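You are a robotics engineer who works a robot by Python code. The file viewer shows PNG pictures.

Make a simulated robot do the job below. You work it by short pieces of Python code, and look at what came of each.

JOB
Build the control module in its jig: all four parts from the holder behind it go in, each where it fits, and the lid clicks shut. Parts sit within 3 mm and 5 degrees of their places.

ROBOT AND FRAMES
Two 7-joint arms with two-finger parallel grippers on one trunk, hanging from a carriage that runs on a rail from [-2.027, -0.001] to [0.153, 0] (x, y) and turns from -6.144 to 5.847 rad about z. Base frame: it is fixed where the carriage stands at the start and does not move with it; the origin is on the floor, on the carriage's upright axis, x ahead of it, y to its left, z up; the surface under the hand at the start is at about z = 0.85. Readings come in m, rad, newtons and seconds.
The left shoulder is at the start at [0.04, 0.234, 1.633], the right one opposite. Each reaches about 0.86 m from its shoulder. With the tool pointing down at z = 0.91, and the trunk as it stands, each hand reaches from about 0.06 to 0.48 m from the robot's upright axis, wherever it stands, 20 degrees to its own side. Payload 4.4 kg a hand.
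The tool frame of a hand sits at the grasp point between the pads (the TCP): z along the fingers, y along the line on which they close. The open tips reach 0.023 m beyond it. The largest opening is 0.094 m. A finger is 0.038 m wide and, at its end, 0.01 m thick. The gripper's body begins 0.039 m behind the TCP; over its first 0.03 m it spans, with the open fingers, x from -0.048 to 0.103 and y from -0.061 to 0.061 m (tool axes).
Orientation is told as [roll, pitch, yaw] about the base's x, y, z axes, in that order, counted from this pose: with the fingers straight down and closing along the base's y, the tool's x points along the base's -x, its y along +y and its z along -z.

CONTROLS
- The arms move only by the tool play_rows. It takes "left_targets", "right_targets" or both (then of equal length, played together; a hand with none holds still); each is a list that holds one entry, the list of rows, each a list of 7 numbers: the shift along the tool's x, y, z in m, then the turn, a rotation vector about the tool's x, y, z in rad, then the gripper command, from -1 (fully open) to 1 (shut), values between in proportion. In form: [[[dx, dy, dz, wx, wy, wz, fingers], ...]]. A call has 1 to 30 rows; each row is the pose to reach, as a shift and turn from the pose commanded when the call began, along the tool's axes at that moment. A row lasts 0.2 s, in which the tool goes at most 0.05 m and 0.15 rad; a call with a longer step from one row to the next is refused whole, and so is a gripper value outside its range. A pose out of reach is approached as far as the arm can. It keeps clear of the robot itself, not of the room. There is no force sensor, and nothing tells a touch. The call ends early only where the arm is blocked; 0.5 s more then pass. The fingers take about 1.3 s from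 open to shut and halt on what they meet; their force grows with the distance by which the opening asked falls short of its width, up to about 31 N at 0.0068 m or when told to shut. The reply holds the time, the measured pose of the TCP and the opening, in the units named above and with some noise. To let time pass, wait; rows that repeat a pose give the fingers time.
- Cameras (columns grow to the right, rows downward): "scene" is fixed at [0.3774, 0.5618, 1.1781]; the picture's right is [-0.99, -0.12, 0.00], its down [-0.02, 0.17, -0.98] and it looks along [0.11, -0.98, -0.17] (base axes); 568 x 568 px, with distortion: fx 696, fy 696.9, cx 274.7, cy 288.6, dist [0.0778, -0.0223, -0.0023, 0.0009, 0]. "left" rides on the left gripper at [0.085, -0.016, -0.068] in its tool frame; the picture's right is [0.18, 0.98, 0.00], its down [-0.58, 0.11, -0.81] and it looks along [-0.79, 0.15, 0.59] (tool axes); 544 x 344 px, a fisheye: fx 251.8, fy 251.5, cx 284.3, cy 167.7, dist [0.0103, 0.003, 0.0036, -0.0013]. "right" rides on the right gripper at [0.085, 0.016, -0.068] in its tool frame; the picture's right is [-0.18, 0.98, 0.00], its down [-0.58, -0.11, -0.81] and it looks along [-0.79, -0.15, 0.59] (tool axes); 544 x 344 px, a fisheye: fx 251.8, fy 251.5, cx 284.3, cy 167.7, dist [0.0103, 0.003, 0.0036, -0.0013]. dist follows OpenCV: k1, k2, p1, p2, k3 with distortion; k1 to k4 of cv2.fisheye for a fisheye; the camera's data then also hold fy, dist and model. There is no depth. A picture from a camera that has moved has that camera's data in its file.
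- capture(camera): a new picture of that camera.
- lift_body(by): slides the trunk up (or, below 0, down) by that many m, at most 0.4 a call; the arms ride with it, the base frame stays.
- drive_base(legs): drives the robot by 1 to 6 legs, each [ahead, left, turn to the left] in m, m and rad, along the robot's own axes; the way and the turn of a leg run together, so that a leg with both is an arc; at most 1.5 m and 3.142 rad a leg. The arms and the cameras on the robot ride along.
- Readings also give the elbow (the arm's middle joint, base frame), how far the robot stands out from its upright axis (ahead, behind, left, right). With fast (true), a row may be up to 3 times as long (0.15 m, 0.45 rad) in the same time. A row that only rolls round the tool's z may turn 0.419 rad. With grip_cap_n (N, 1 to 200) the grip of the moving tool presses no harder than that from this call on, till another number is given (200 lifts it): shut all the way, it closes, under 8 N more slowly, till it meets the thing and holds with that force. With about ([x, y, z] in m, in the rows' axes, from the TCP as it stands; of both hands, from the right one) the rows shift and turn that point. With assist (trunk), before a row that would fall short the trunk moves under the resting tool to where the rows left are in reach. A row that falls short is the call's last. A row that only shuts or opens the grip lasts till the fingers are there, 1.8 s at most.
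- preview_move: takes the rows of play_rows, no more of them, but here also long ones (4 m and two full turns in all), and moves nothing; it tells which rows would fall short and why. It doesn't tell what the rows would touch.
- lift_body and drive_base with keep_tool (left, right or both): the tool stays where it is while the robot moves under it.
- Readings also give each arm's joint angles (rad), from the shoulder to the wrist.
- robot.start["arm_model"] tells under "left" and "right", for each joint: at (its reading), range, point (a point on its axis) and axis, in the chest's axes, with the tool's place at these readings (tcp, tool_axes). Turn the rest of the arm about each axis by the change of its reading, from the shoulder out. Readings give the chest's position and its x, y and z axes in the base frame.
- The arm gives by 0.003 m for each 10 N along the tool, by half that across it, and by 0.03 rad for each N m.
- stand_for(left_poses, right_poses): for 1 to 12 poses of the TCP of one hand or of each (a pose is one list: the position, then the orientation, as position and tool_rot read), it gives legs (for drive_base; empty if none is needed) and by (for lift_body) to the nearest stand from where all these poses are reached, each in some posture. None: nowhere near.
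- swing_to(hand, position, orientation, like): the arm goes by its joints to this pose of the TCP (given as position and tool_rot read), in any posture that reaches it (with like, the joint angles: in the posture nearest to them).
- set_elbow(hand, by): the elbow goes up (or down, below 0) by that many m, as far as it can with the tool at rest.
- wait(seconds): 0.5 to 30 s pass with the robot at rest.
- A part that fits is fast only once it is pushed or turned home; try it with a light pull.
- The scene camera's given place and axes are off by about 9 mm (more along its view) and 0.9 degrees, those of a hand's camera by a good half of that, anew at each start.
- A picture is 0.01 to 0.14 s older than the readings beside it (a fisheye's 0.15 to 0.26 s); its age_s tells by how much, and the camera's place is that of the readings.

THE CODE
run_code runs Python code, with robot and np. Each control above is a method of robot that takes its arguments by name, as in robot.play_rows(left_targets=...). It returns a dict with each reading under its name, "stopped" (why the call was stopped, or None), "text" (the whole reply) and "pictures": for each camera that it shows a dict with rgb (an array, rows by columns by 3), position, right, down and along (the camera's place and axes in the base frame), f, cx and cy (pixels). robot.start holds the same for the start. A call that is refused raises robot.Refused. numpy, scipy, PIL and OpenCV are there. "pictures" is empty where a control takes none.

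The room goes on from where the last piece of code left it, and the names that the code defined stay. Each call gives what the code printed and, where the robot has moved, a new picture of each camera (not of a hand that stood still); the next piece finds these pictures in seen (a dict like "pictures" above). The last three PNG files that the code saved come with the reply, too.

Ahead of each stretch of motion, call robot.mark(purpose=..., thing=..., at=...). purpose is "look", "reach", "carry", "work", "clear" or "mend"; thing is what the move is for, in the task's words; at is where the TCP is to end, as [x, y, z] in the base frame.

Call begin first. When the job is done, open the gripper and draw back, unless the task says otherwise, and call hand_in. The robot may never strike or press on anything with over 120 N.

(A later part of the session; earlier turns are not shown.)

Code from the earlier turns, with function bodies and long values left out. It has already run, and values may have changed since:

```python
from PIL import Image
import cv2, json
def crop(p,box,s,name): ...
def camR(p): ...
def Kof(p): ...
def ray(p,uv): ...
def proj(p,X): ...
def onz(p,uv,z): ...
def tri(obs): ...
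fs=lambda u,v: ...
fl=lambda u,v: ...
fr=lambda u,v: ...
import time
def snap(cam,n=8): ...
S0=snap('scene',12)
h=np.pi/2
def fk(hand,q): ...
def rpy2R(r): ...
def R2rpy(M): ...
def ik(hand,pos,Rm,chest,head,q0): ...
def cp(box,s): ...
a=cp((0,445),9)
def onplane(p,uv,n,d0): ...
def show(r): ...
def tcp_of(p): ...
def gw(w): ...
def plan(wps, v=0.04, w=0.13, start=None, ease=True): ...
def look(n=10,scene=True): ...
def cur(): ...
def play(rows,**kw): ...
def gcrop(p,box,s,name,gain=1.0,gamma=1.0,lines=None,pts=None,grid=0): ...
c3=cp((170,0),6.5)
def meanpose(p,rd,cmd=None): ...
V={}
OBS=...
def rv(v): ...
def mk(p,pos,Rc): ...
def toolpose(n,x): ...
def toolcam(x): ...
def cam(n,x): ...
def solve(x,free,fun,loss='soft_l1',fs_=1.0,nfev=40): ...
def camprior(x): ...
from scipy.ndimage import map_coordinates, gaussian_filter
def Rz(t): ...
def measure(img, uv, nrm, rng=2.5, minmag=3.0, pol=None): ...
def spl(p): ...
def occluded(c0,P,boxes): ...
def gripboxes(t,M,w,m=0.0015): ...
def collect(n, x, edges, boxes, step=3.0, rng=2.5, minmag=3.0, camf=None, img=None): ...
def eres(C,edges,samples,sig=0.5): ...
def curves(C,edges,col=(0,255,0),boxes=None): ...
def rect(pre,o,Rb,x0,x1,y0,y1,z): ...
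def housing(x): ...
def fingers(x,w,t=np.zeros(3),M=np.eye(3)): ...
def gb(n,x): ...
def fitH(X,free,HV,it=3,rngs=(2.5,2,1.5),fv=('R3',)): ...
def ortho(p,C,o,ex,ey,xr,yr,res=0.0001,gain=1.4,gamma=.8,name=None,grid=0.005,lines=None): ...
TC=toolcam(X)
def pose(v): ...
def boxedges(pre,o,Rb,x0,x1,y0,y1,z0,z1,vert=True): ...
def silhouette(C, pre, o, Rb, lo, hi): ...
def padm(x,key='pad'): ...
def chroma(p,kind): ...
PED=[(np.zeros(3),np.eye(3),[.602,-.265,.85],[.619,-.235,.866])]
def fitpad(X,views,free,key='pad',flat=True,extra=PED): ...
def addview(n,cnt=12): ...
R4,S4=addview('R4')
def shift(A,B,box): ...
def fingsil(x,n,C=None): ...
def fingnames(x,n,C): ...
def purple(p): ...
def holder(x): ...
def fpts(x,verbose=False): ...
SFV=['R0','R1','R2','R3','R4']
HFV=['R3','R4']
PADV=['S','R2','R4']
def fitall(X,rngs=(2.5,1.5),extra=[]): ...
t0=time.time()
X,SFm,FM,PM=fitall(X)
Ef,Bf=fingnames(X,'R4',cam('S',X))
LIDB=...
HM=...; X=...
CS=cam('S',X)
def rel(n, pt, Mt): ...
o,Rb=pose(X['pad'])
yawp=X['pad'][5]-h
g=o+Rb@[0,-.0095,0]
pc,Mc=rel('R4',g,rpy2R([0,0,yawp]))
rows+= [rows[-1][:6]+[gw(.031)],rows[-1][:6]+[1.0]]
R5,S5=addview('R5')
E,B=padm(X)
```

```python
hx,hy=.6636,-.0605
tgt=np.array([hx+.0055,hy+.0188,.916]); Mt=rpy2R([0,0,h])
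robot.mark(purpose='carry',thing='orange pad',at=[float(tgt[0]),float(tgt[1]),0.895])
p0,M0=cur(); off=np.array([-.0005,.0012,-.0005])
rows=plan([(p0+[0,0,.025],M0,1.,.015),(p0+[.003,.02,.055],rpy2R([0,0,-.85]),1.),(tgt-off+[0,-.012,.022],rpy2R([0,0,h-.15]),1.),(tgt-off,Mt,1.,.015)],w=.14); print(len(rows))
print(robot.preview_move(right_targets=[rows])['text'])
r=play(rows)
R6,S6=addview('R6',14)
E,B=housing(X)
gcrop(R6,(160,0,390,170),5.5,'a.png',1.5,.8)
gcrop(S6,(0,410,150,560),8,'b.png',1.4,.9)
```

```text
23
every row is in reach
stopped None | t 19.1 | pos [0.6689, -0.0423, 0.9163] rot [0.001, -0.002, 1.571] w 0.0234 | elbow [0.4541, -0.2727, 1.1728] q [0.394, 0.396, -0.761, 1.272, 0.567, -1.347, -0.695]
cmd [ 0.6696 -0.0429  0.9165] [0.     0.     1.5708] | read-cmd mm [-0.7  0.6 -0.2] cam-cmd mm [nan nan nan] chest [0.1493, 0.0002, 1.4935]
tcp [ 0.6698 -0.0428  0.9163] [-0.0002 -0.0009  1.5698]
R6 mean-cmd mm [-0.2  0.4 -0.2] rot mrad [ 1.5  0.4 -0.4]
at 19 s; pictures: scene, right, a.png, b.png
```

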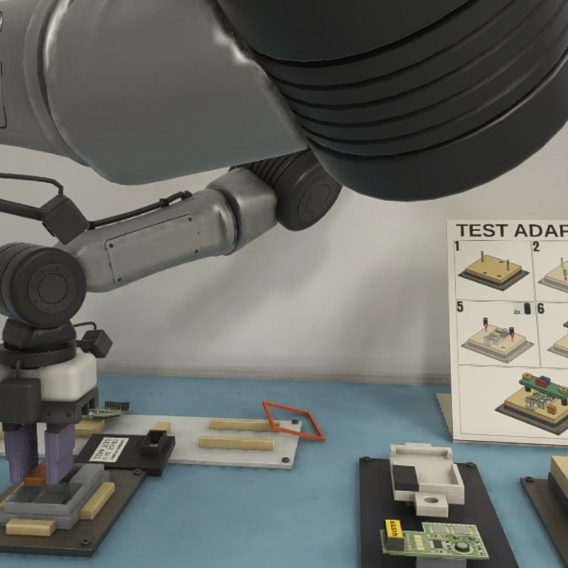

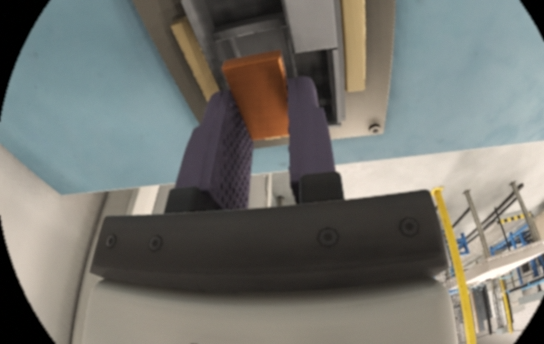

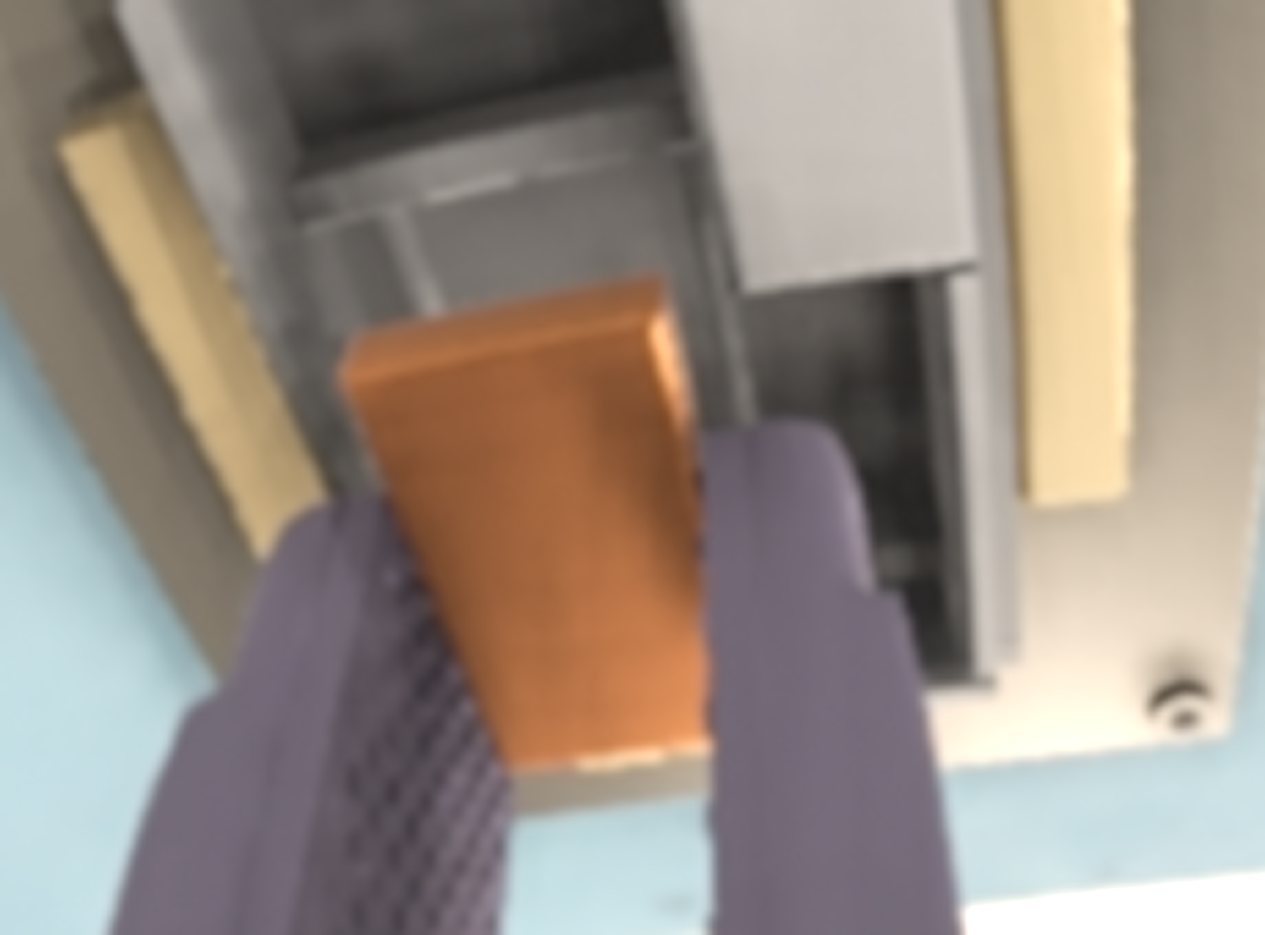

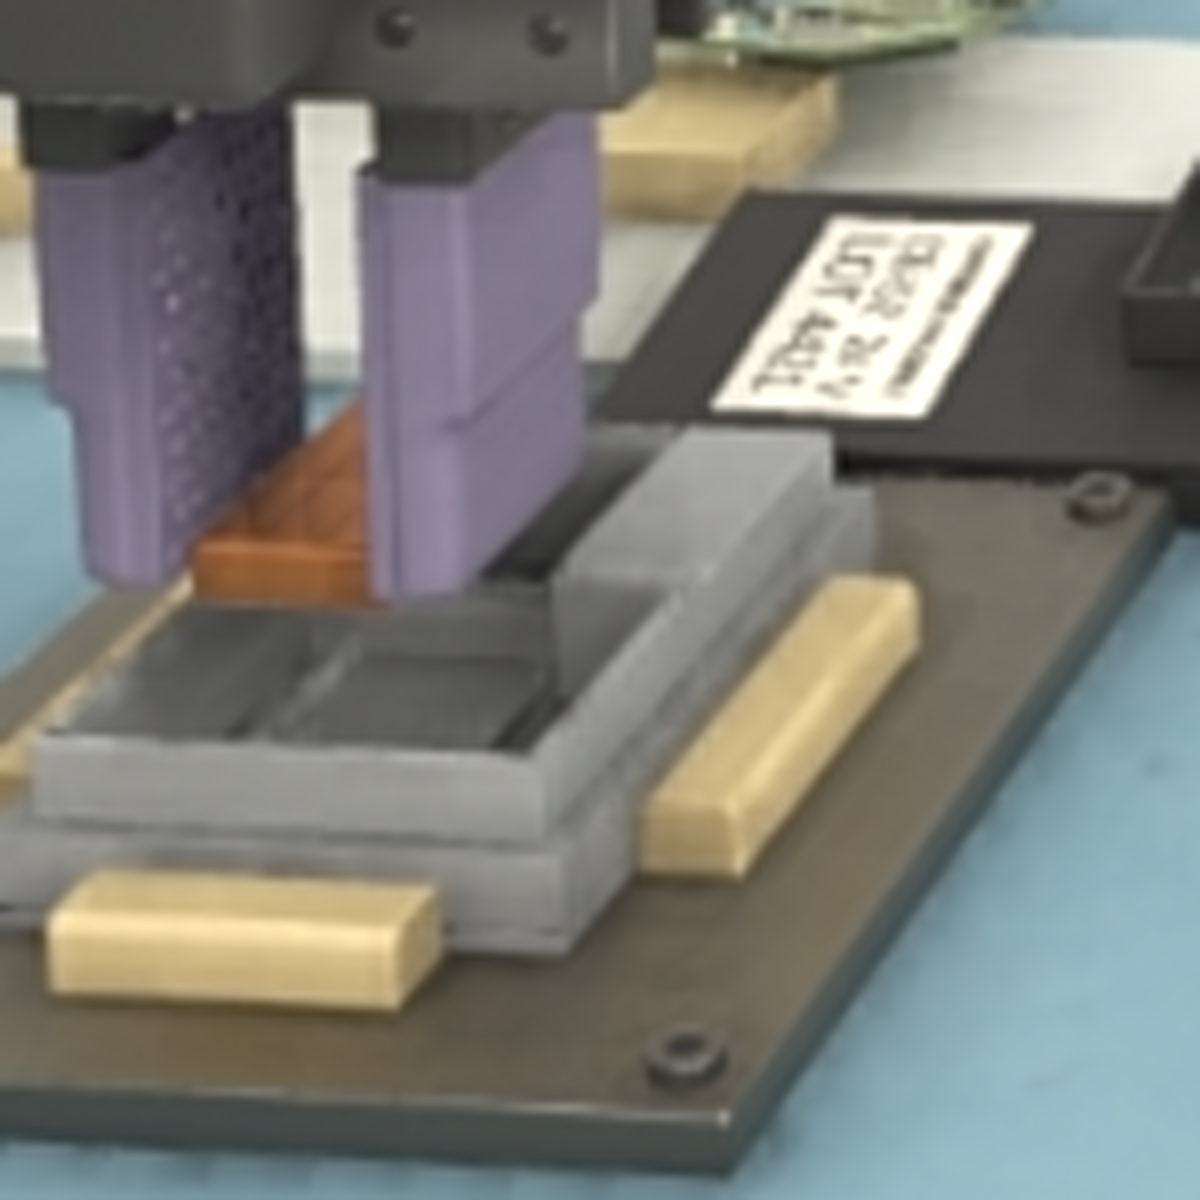

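```python
c6=cp((160,0),5.5)
OBS['J1'].append(('R6',c6(1184,719))); OBS['Pmp'].append(('R6',c6(1229,737))); OBS['B2'].append(('R6',c6(742,295))); OBS['Wmp'].append(('R6',c6(997,686))); OBS['Smp'].append(('R6',c6(1022,658)))
OBS['Bm']=[('R3',c3(972,537)),('R6',c6(977,260))]; X['Bm']=np.array([.6337,-.065,.88])
SFV=['R0','R1','R2','R3','R4','R6']; HFV=['R3','R4']
X,SFm,FM,PM=fitall(X,rngs=(2,1.5)); fpts(X,True)
for k in ['he','sc','dR3','dR4','dR6','fw','fz','fo','ft','pad','J1','J2','J3','Pmp','B0','B2','Bm','Wpp','Wmp','Wpm','Smp']: print(k,np.round(X[k]*1000,2),X['_sd'][k].round(1))
hc=(X['J1']+X['J3'])/2; print('screw centre',hc,'yaw',np.arctan2(*(X['J3']-X['J2'])[[1,0]]),np.arctan2(-(X['J1']-X['J2'])[0],(X['J1']-X['J2'])[1]))
o=np.array([hc[0],hc[1],0])
ims=[ortho(V[n],cam(n,X),o+[0,0,z],[1,0,0],[0,1,0],(-.037,.037),(-.05,.052),.00016,g,.8) for z in(.8695,) for n,g in(('R3',1.7),('R6',1.7),('S',1.5))]
Image.fromarray(np.hstack(ims)).save('a.png')
ims=[ortho(V[n],cam(n,X),o+[0,0,z],[1,0,0],[0,1,0],(-.037,.037),(-.05,.052),.00016,g,.8) for z in(.8805,) for n,g in(('R3',1.7),('R6',1.7),('S',1.5))]
Image.fromarray(np.hstack(ims)).save('b.png')
ims=[ortho(V[n],cam(n,X),o+[0,0,z],[1,0,0],[0,1,0],(-.037,.037),(-.05,.052),.00016,g,.8) for z in(.864,) for n,g in(('R3',1.9),('R6',1.9),('S',1.7))]
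Image.fromarray(np.hstack(ims)).save('c.png')
```

```text
R0 rms 0.47
R1 rms 0.45
R2 rms 0.42
R3 rms 0.35
S rms 0.33
R4 rms 0.2
R6 rms 0.39
he [-8.55  6.05  1.24  2.21  1.17  5.53] [0.3 0.2 0.4 1.6 1.6 1.3]
sc [ 0.87 -2.29 -1.39 12.18  2.7  -1.24] [1.2 0.9 2.  2.3 1.4 1.3]
dR3 [ 0.63 -0.5   0.04 -0.38  0.75  0.6 ] [0.3 0.4 0.3 1.  1.1 1.1]
dR4 [-0.68  0.25 -0.18  0.29  0.24 -0.14] [0.4 0.4 0.4 1.  1.  0.9]
dR6 [ 0.08 -0.36  0.09  0.02 -0.41 -0.14] [0.4 0.4 0.4 1.  1.  1. ]
fw 18.96 [0.1]
fz 22.99 [0.3]
fo 0.77 [0.1]
ft 10.5 [0.1]
pad [ 606.45 -293.51  864.9    -0.19   -0.13  472.2 ] [0.4 0.4 0.7 2.  2.  5.7]
J1 [606.43  11.57 861.34] [0.4 0.6 0.6]
J2 [ 605.95 -131.72  861.62] [0.5 0.6 0.7]
J3 [ 719.8  -132.55  860.64] [0.6 0.7 0.8]
Pmp [598.86  19.48 858.49] [0.5 0.6 0.6]
B0 [ 633.51 -105.59  879.88] [0.4 0.5 0.7]
B2 [652.47 -64.28 878.38] [0.4 0.5 0.6]
Bm [633.49 -66.67 881.55] [0.5 1.4 2.3]
Wpp [692.7  -13.96 880.51] [0.5 0.6 0.6]
Wmp [633.88 -16.01 879.72] [0.4 0.6 0.6]
Wpm [ 693.95 -105.25  879.43] [0.5 0.5 0.6]
Smp [629.34 -10.85 870.68] [0.4 0.6 0.6]
screw centre [ 0.6631 -0.0605  0.861 ] yaw -0.007296922057268612 -0.003365736536631023
at 19 s; pictures: a.png, b.png, c.png
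```

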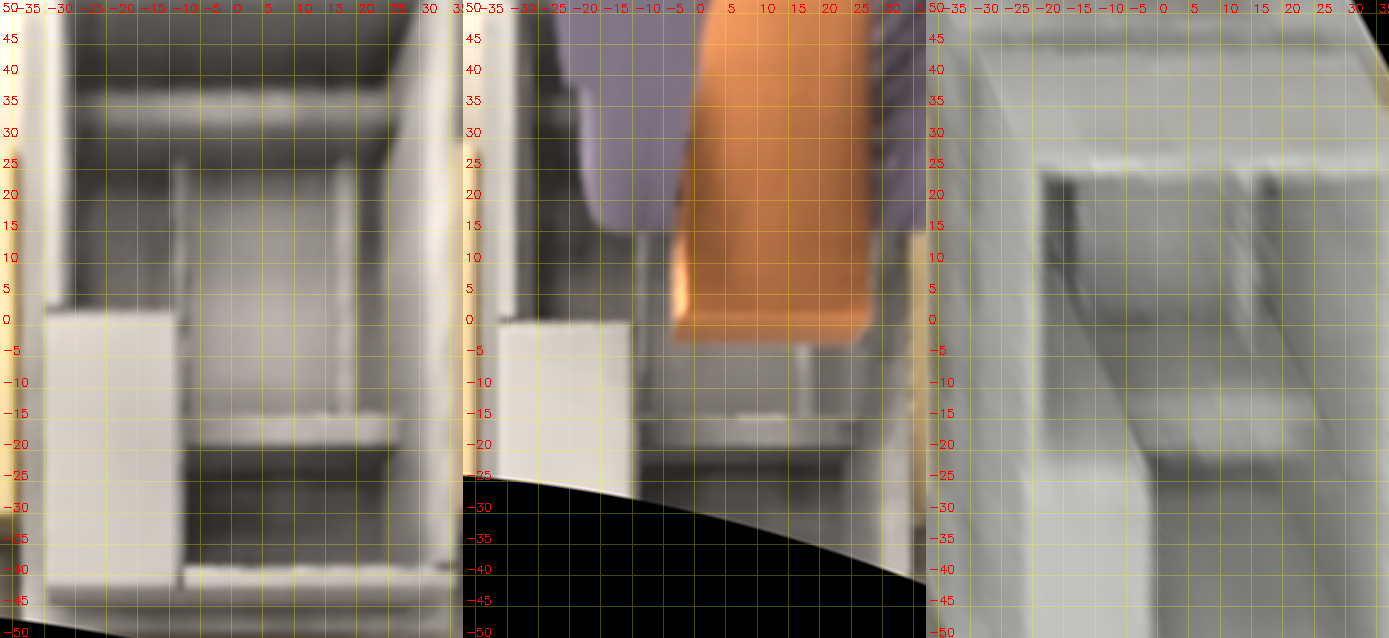

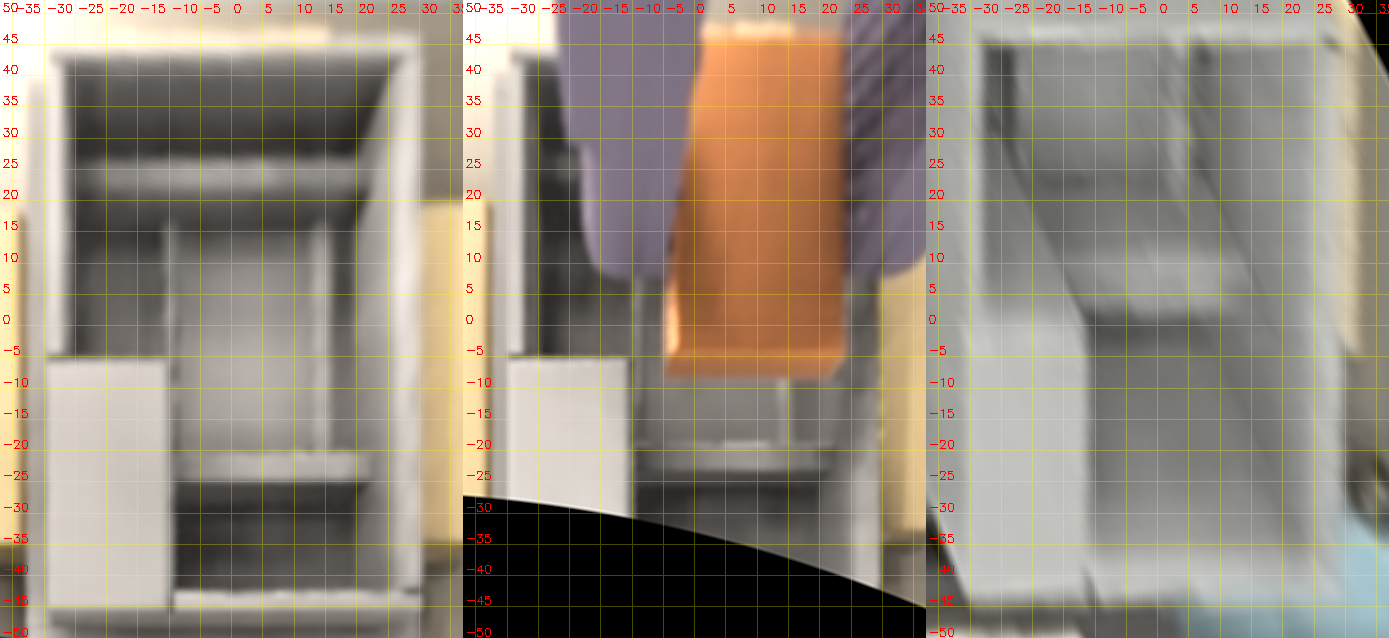

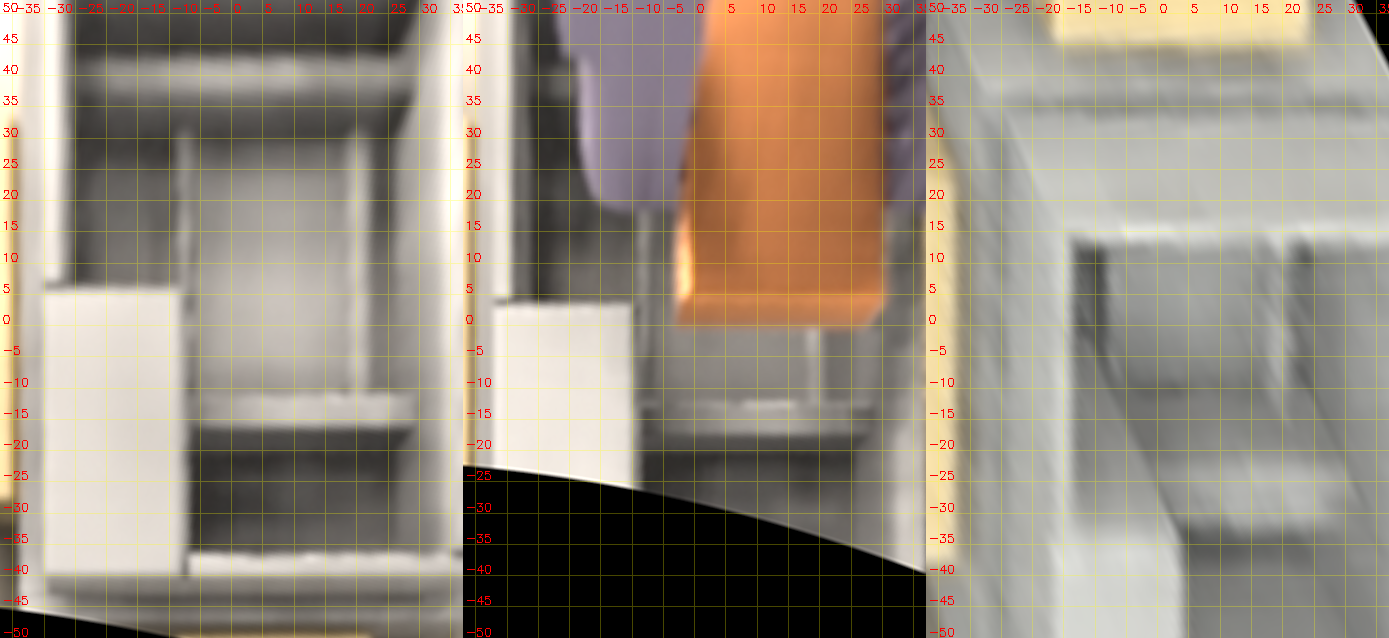

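```python
import matplotlib; matplotlib.use('Agg'); import matplotlib.pyplot as plt
def prof(n,o,ax,along,rng,arng,p=None,C=None):
    s=np.arange(rng[0],rng[1],.0001); t=np.linspace(*arng,15); P=np.array(o)+s[:,None,None]*np.array(ax)+t[None,:,None]*np.array(along)
    uv=proj(C if C is not None else cam(n,X),P.reshape(-1,3)); im=spl(V[n])
    return s*1000,np.stack([map_coordinates(im[...,c],[uv[:,1],uv[:,0]],order=3,prefilter=False,mode='nearest').reshape(len(s),-1).mean(1) for c in range(3)],1)
o=np.array([hc[0],hc[1],0]); Rb=Rz(-.004)
fig,ax=plt.subplots(3,1,figsize=(14,13))
for n,ar in(('R3',(.010,.024)),('R3',(-.009,-.002)),('R6',(-.010,-.002)),('S',(-.006,.008)),('SR6',(-.002,.008))):
    s,v=prof(n,o+[0,0,.8645],Rb[:,0],Rb[:,1],(-.016,.03),ar); ax[0].plot(s,v.mean(1),label=n+str(ar))
for n,ar in(('R3',(-.004,.012)),('R6',(-.004,.004)),('R6',(-.024,-.021)),('S',(.002,.018)),('R1',(.0,.018))):
    s,v=prof(n,o+[0,0,.8695],Rb[:,1],Rb[:,0],(-.03,.045),ar); ax[1].plot(s,v.mean(1),label=n+str(ar))
for n,ar in(('R3',(.005,.02)),('R3',(.033,.036)),('R3',(-.0185,-.016)),('R6',(-.0185,-.016))):
    s,v=prof(n,o+[0,0,.8695],Rb[:,0],Rb[:,1],(-.036,.036),ar); ax[2].plot(s,v.mean(1),label=n+str(ar))
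for x_ in ax: x_.legend(); x_.minorticks_on(); x_.grid(which='both',alpha=.4); x_.xaxis.set_minor_locator(plt.MultipleLocator(1)); x_.set_ylim(10,130)
plt.tight_layout(); plt.savefig('a.png',dpi=90); plt.close()
TC=toolcam(X)
ims=[ortho(R6,TC,[0,0,z],[0,1,0],[1,0,0],(-.03,.03),(-.025,.04),.0001,1.5,.8) for z in(.019,.026)]
Image.fromarray(np.hstack(ims)).save('b.png')
t6,M6=toolpose('R6',X); print(t6,R2rpy(M6))
ims=[ortho(S6,cam('S',X),t6+M6@[x0,0,0],M6[:,1],-M6[:,2],(-.03,.03),(-.035,-.005),.0001,1.5,.8) for x0 in(-.019,-.0125)]
Image.fromarray(np.hstack(ims)).save('c.png')
```

```text
Traceback (most recent call last):
  File "code26", line 2, in <module>
    import matplotlib; matplotlib.use('Agg'); import matplotlib.pyplot as plt
    ^^^^^^^^^^^^^^^^^
ModuleNotFoundError: No module named 'matplotlib'
at 19 s; pictures: none, as the robot has not moved
```

```python
def prof(n,o,ax,along,rng,arng,C=None):
    s=np.arange(rng[0],rng[1],.0001); t=np.linspace(*arng,15); P=np.array(o)+s[:,None,None]*np.array(ax)+t[None,:,None]*np.array(along)
    uv=proj(C if C is not None else cam(n,X),P.reshape(-1,3)); im=spl(V[n])
    return s*1000,np.stack([map_coordinates(im[...,c],[uv[:,1],uv[:,0]],order=3,prefilter=False,mode='nearest').reshape(len(s),-1).mean(1) for c in range(3)],1)
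def plot(series,yl=(10,130),W=1300,H=400):
    im=np.full((H,W,3),255,np.uint8); x0=min(s[0].min() for s in series); x1=max(s[0].max() for s in series)
    fx=lambda x:(x-x0)/(x1-x0)*(W-1); fy=lambda y:(H-1)*(1-(y-yl[0])/(yl[1]-yl[0]))
    for g in range(int(np.ceil(x0)),int(x1)+1):
        cv2.line(im,(int(round(fx(g))),0),(int(round(fx(g))),H),(150,150,150) if g%5==0 else (225,225,225),1)
        if g%5==0: cv2.putText(im,str(g),(int(fx(g))+2,H-4),0,.5,(0,0,0),1)
    cols=[(220,0,0),(0,150,0),(0,0,255),(200,0,200),(230,140,0),(0,170,170)]
    for i,(s,v,l) in enumerate(series):
        cv2.polylines(im,[np.round(np.c_[fx(s),fy(v)]*16).astype(np.int32)],False,cols[i%6],1,cv2.LINE_AA,4); cv2.putText(im,l,(5,15+15*i),0,.45,cols[i%6],1)
    cv2.line(im,(0,H-1),(W,H-1),(0,0,0),2); return im
o=np.array([hc[0],hc[1],0]); Rb=Rz(-.004)
def ser(lst,z,i,rng): 
    out=[]
    for n,ar in lst:
        s,v=prof(n,o+[0,0,z],Rb[:,i],Rb[:,1-i],rng,ar); out.append((s,v.mean(1),n+str(ar)))
    return out
Image.fromarray(np.vstack([plot(ser((('R3',(.010,.024)),('R3',(-.009,-.002)),('R6',(-.010,-.002)),('S',(-.006,.008)),('SR6',(-.002,.008))),.8645,0,(-.016,.03))),
 plot(ser((('R3',(-.004,.012)),('R6',(-.004,.004)),('R6',(-.024,-.021)),('S',(.002,.018)),('R1',(.0,.018))),.8695,1,(-.03,.045))),
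 plot(ser((('R3',(.005,.02)),('R3',(.033,.036)),('R3',(-.0185,-.016)),('R6',(-.0185,-.016))),.8695,0,(-.036,.036)))])).save('a.png')
TC=toolcam(X)
ims=[ortho(R6,TC,[0,0,z],[0,1,0],[1,0,0],(-.03,.03),(-.025,.04),.0001,1.5,.8) for z in(.019,.026)]
Image.fromarray(np.hstack(ims)).save('b.png')
t6,M6=toolpose('R6',X); print(t6,R2rpy(M6))
ims=[ortho(S6,cam('S',X),t6+M6@[x0,0,0],M6[:,1],-M6[:,2],(-.03,.03),(-.035,-.005),.0001,1.5,.8) for x0 in(-.019,-.0125)]
Image.fromarray(np.hstack(ims)).save('c.png')
```

```text
[ 0.6694 -0.0429  0.9164] [-0.     -0.0015  1.5702]
at 19 s; pictures: a.png, b.png, c.png
```

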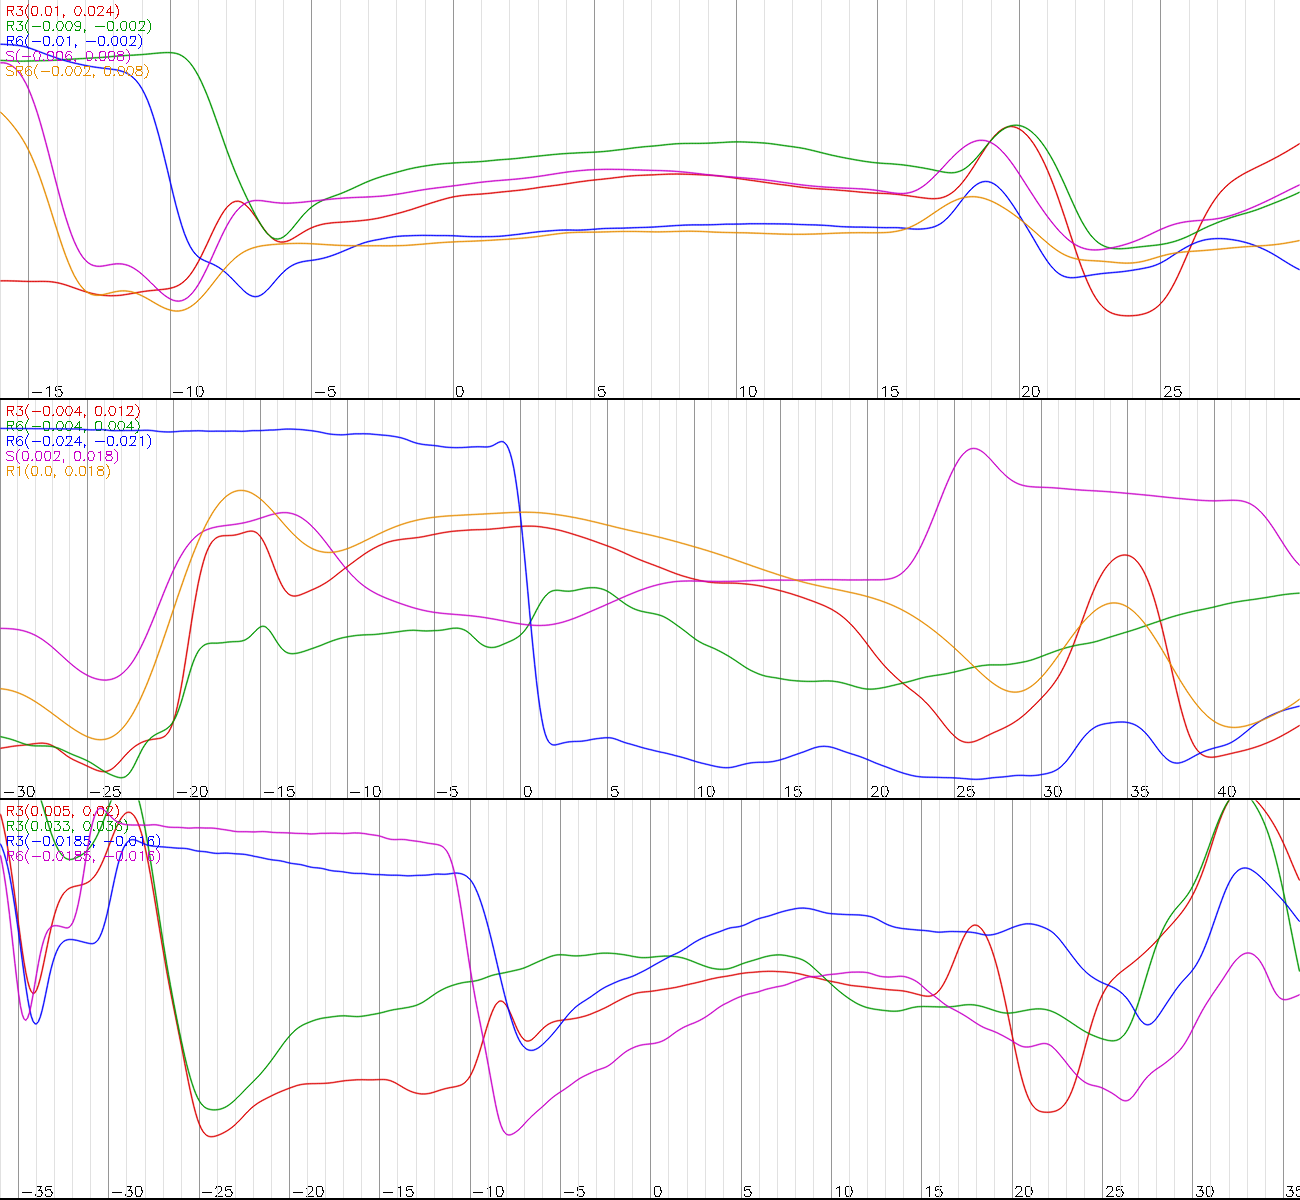

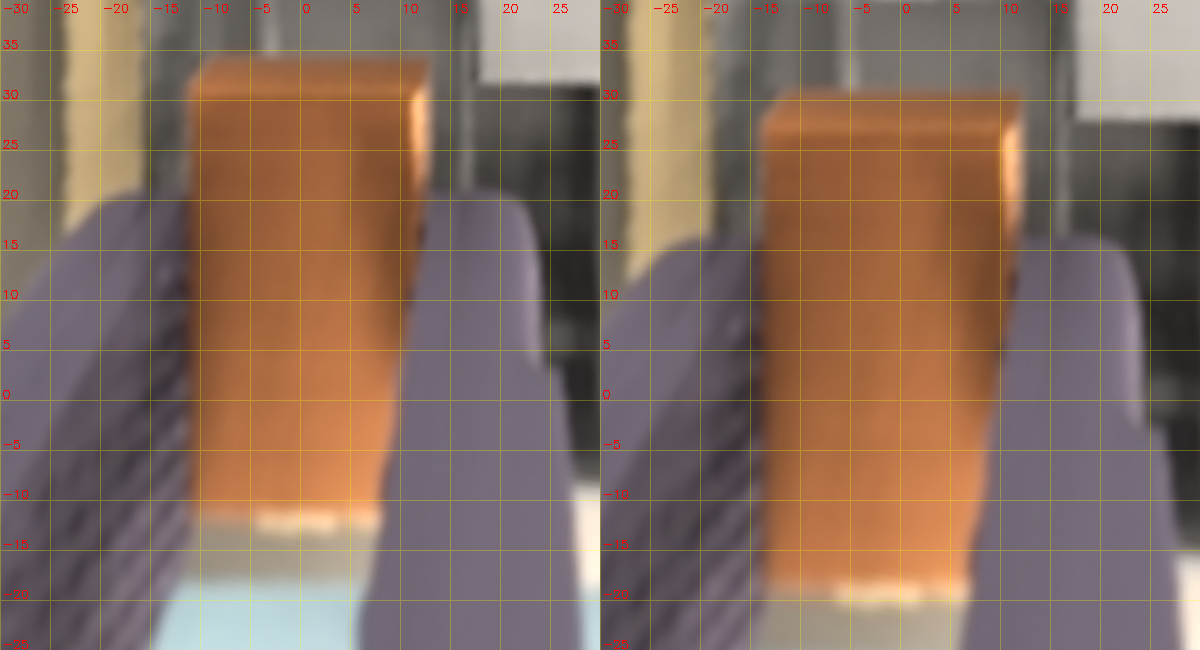

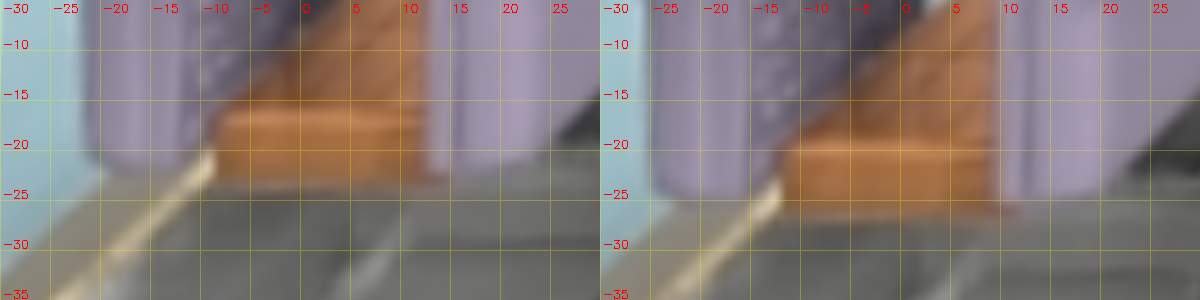

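```python
pc,Mc=rel('R6',[t6[0],t6[1]+.0003,.9037],rpy2R([0,0,h-.003]))
r=play(plan([(pc,Mc,1.,.005)]))
R7,S7=addview('R7',14)
gcrop(R7,(160,0,410,170),5,'a.png',1.5,.8)
gcrop(S7,(0,430,120,550),9,'b.png',1.4,.9)
def ser2(lst,z,i,rng): return ser(lst,z,i,rng)
o=np.array([hc[0],hc[1],0]); Rb=Rz(-.004)
ims=[ortho(V[n],cam(n,X),o+[0,0,z],Rb[:,0],Rb[:,1],(-.037,.037),(-.03,.052),.00012,g,.8) for z in(.8695,) for n,g in(('R6',1.7),('R7',1.7))]
Image.fromarray(np.hstack(ims)).save('c.png')
```

```text
stopped None | t 20.2 | pos [0.6688, -0.0417, 0.9034] rot [0.001, -0.002, 1.569] w 0.0234 | elbow [0.4551, -0.2654, 1.1741] q [0.396, 0.38, -0.766, 1.222, 0.562, -1.312, -0.709]
cmd [ 0.6696 -0.0426  0.9038] [0.     0.0015 1.5683] | read-cmd mm [-0.8  0.9 -0.4] cam-cmd mm [nan nan nan] chest [0.1493, 0.0003, 1.4935]
tcp [ 0.6689 -0.0429  0.904 ] [0.0015 0.0004 1.5688]
R7 mean-cmd mm [-0.8  0.3 -0.1] rot mrad [2.3 1.2 0.5]
at 20 s; pictures: scene, right, a.png, b.png, c.png
```

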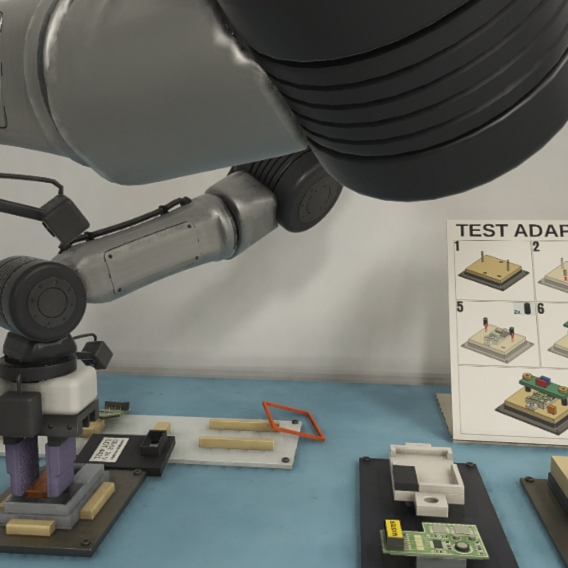

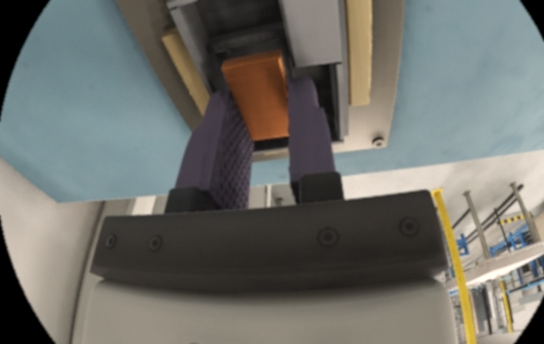

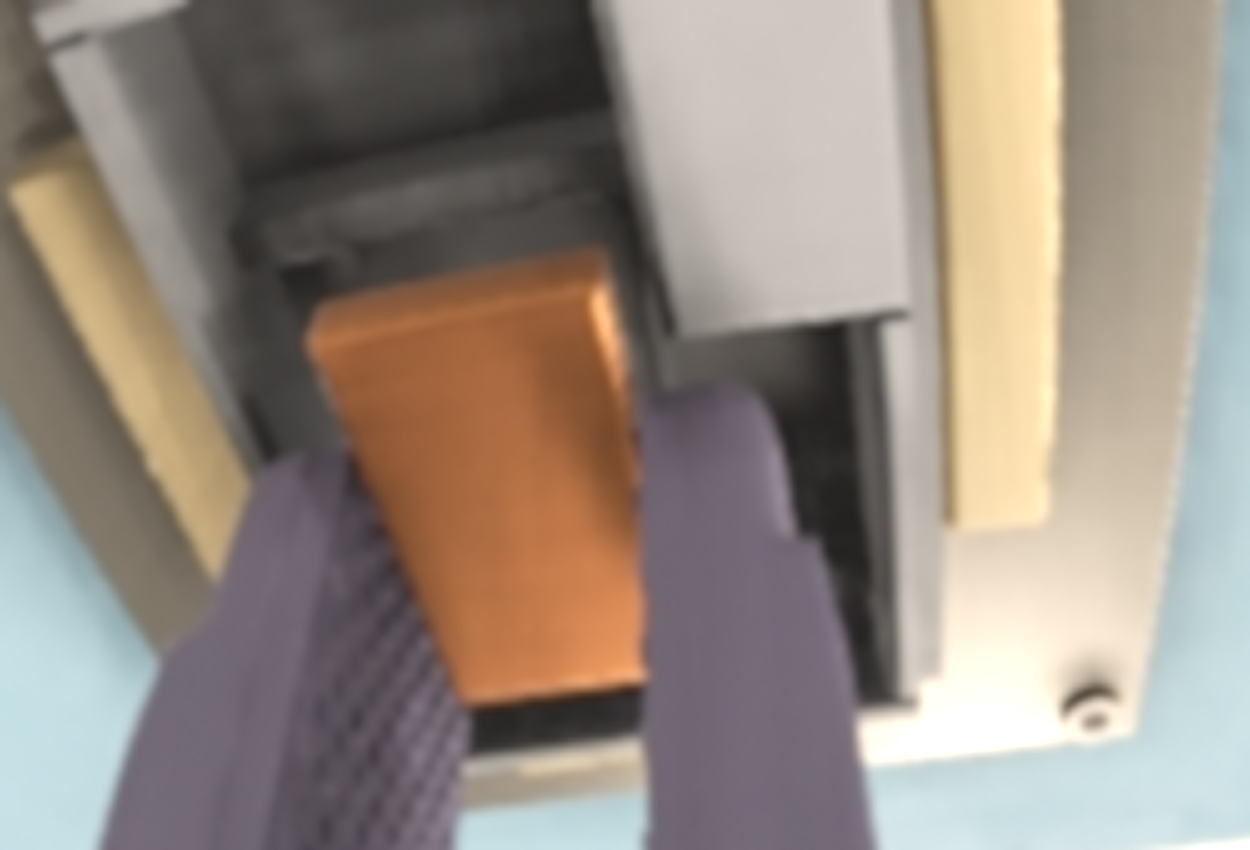

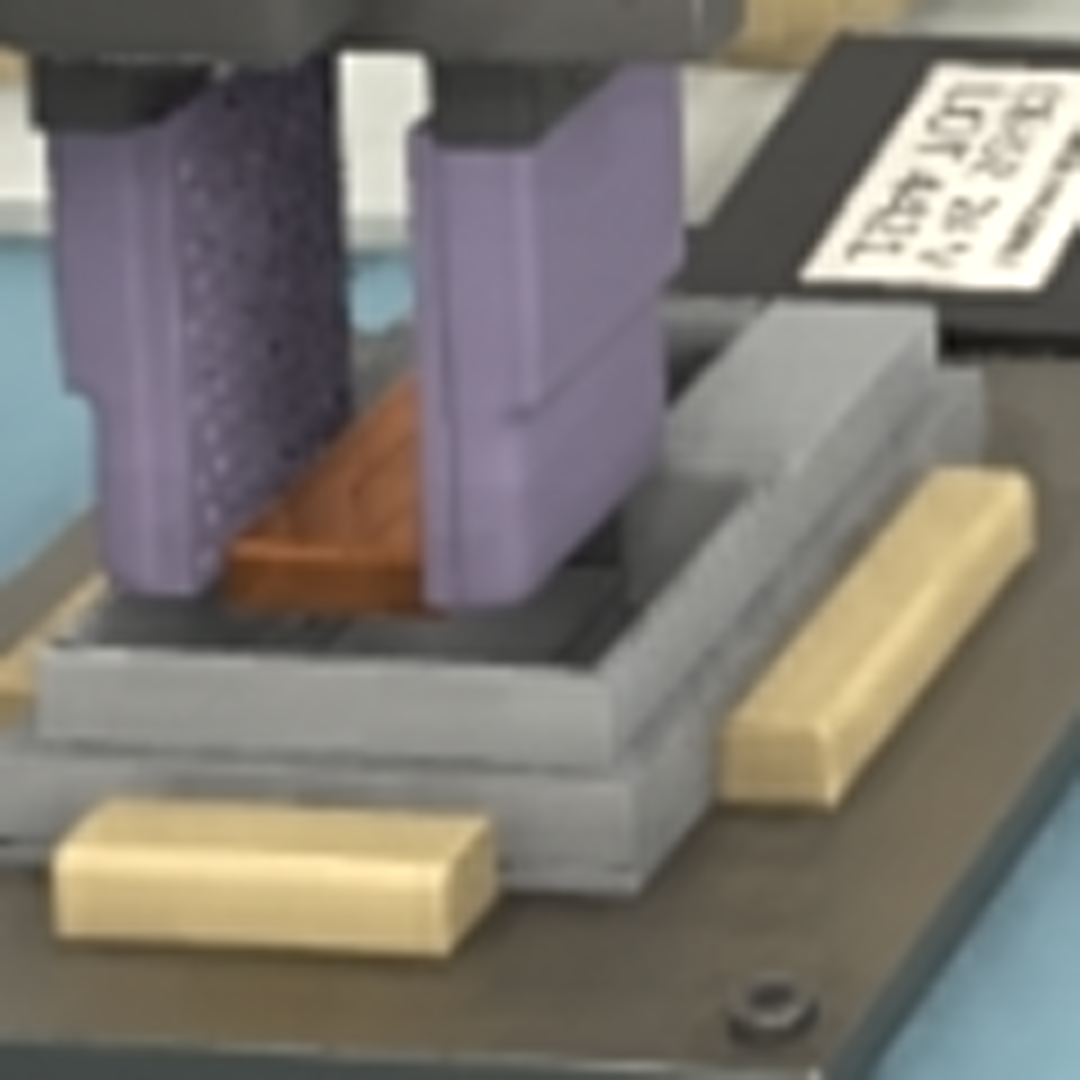

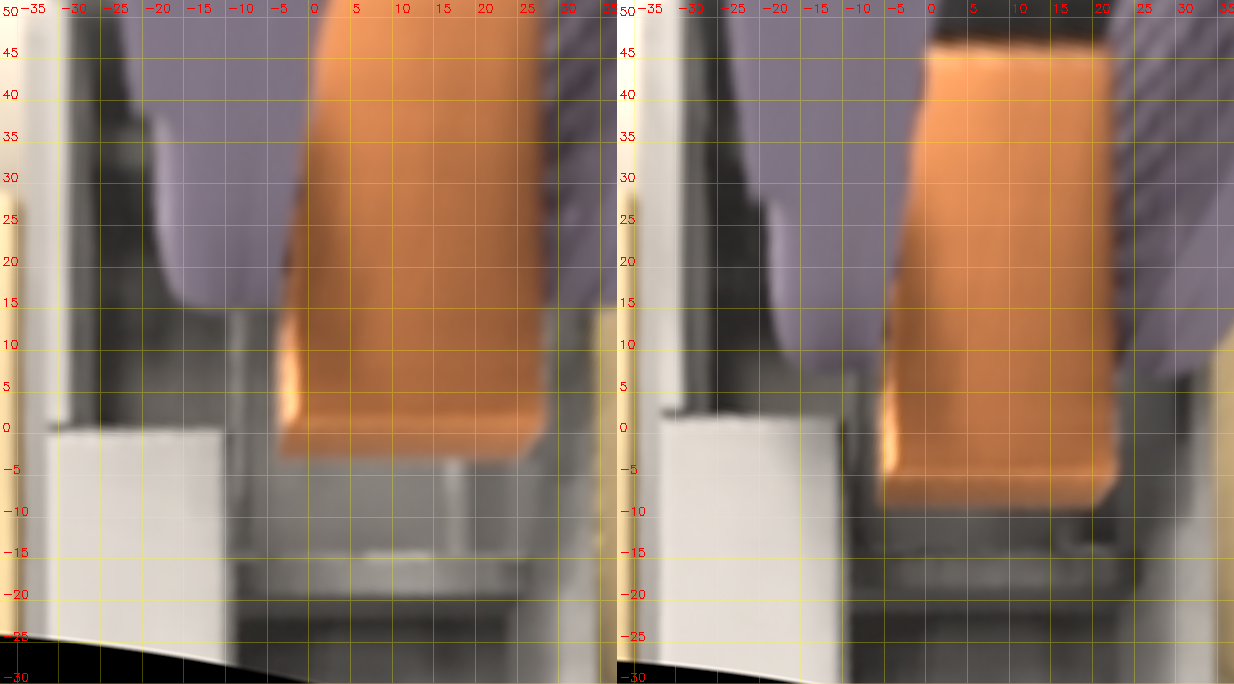

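```python
robot.mark(purpose='clear',thing='orange pad',at=[0.669,-0.043,0.912])
g_=gw(.029)
r=play([[0,0,0,0,0,0,g_],[0,0,0,0,0,0,g_],[0,0,-.003,0,0,0,g_],[0,0,-.008,0,0,0,g_]])
R8,S8=addview('R8',14)
gcrop(R8,(160,0,410,170),5,'a.png',1.7,.8)
gcrop(S8,(0,430,120,550),9,'b.png',1.4,.9)
o=np.array([hc[0],hc[1],0]); Rb=Rz(-.004)
ortho(R8,cam('R8',X),o+[0,0,.8685],Rb[:,0],Rb[:,1],(-.037,.037),(-.03,.052),.0001,1.9,.8,name='c.png')
```

```text
stopped None | t 22.0 | pos [0.6701, -0.0423, 0.9101] rot [0.001, -0.002, 1.571] w 0.0286 | elbow [0.4576, -0.2704, 1.176] q [0.394, 0.389, -0.763, 1.253, 0.565, -1.333, -0.7]
cmd [ 0.6696 -0.0426  0.9118] [0.     0.0015 1.5683] | read-cmd mm [ 0.5  0.3 -1.7] cam-cmd mm [nan nan nan] chest [0.1493, 0.0003, 1.4935]
tcp [ 0.6693 -0.0414  0.9108] [0.001  0.0007 1.5713]
R8 mean-cmd mm [ 0.1  0.7 -1.4] rot mrad [2.2 1.  2.8]
at 22 s; pictures: scene, right, a.png, b.png, c.png
```

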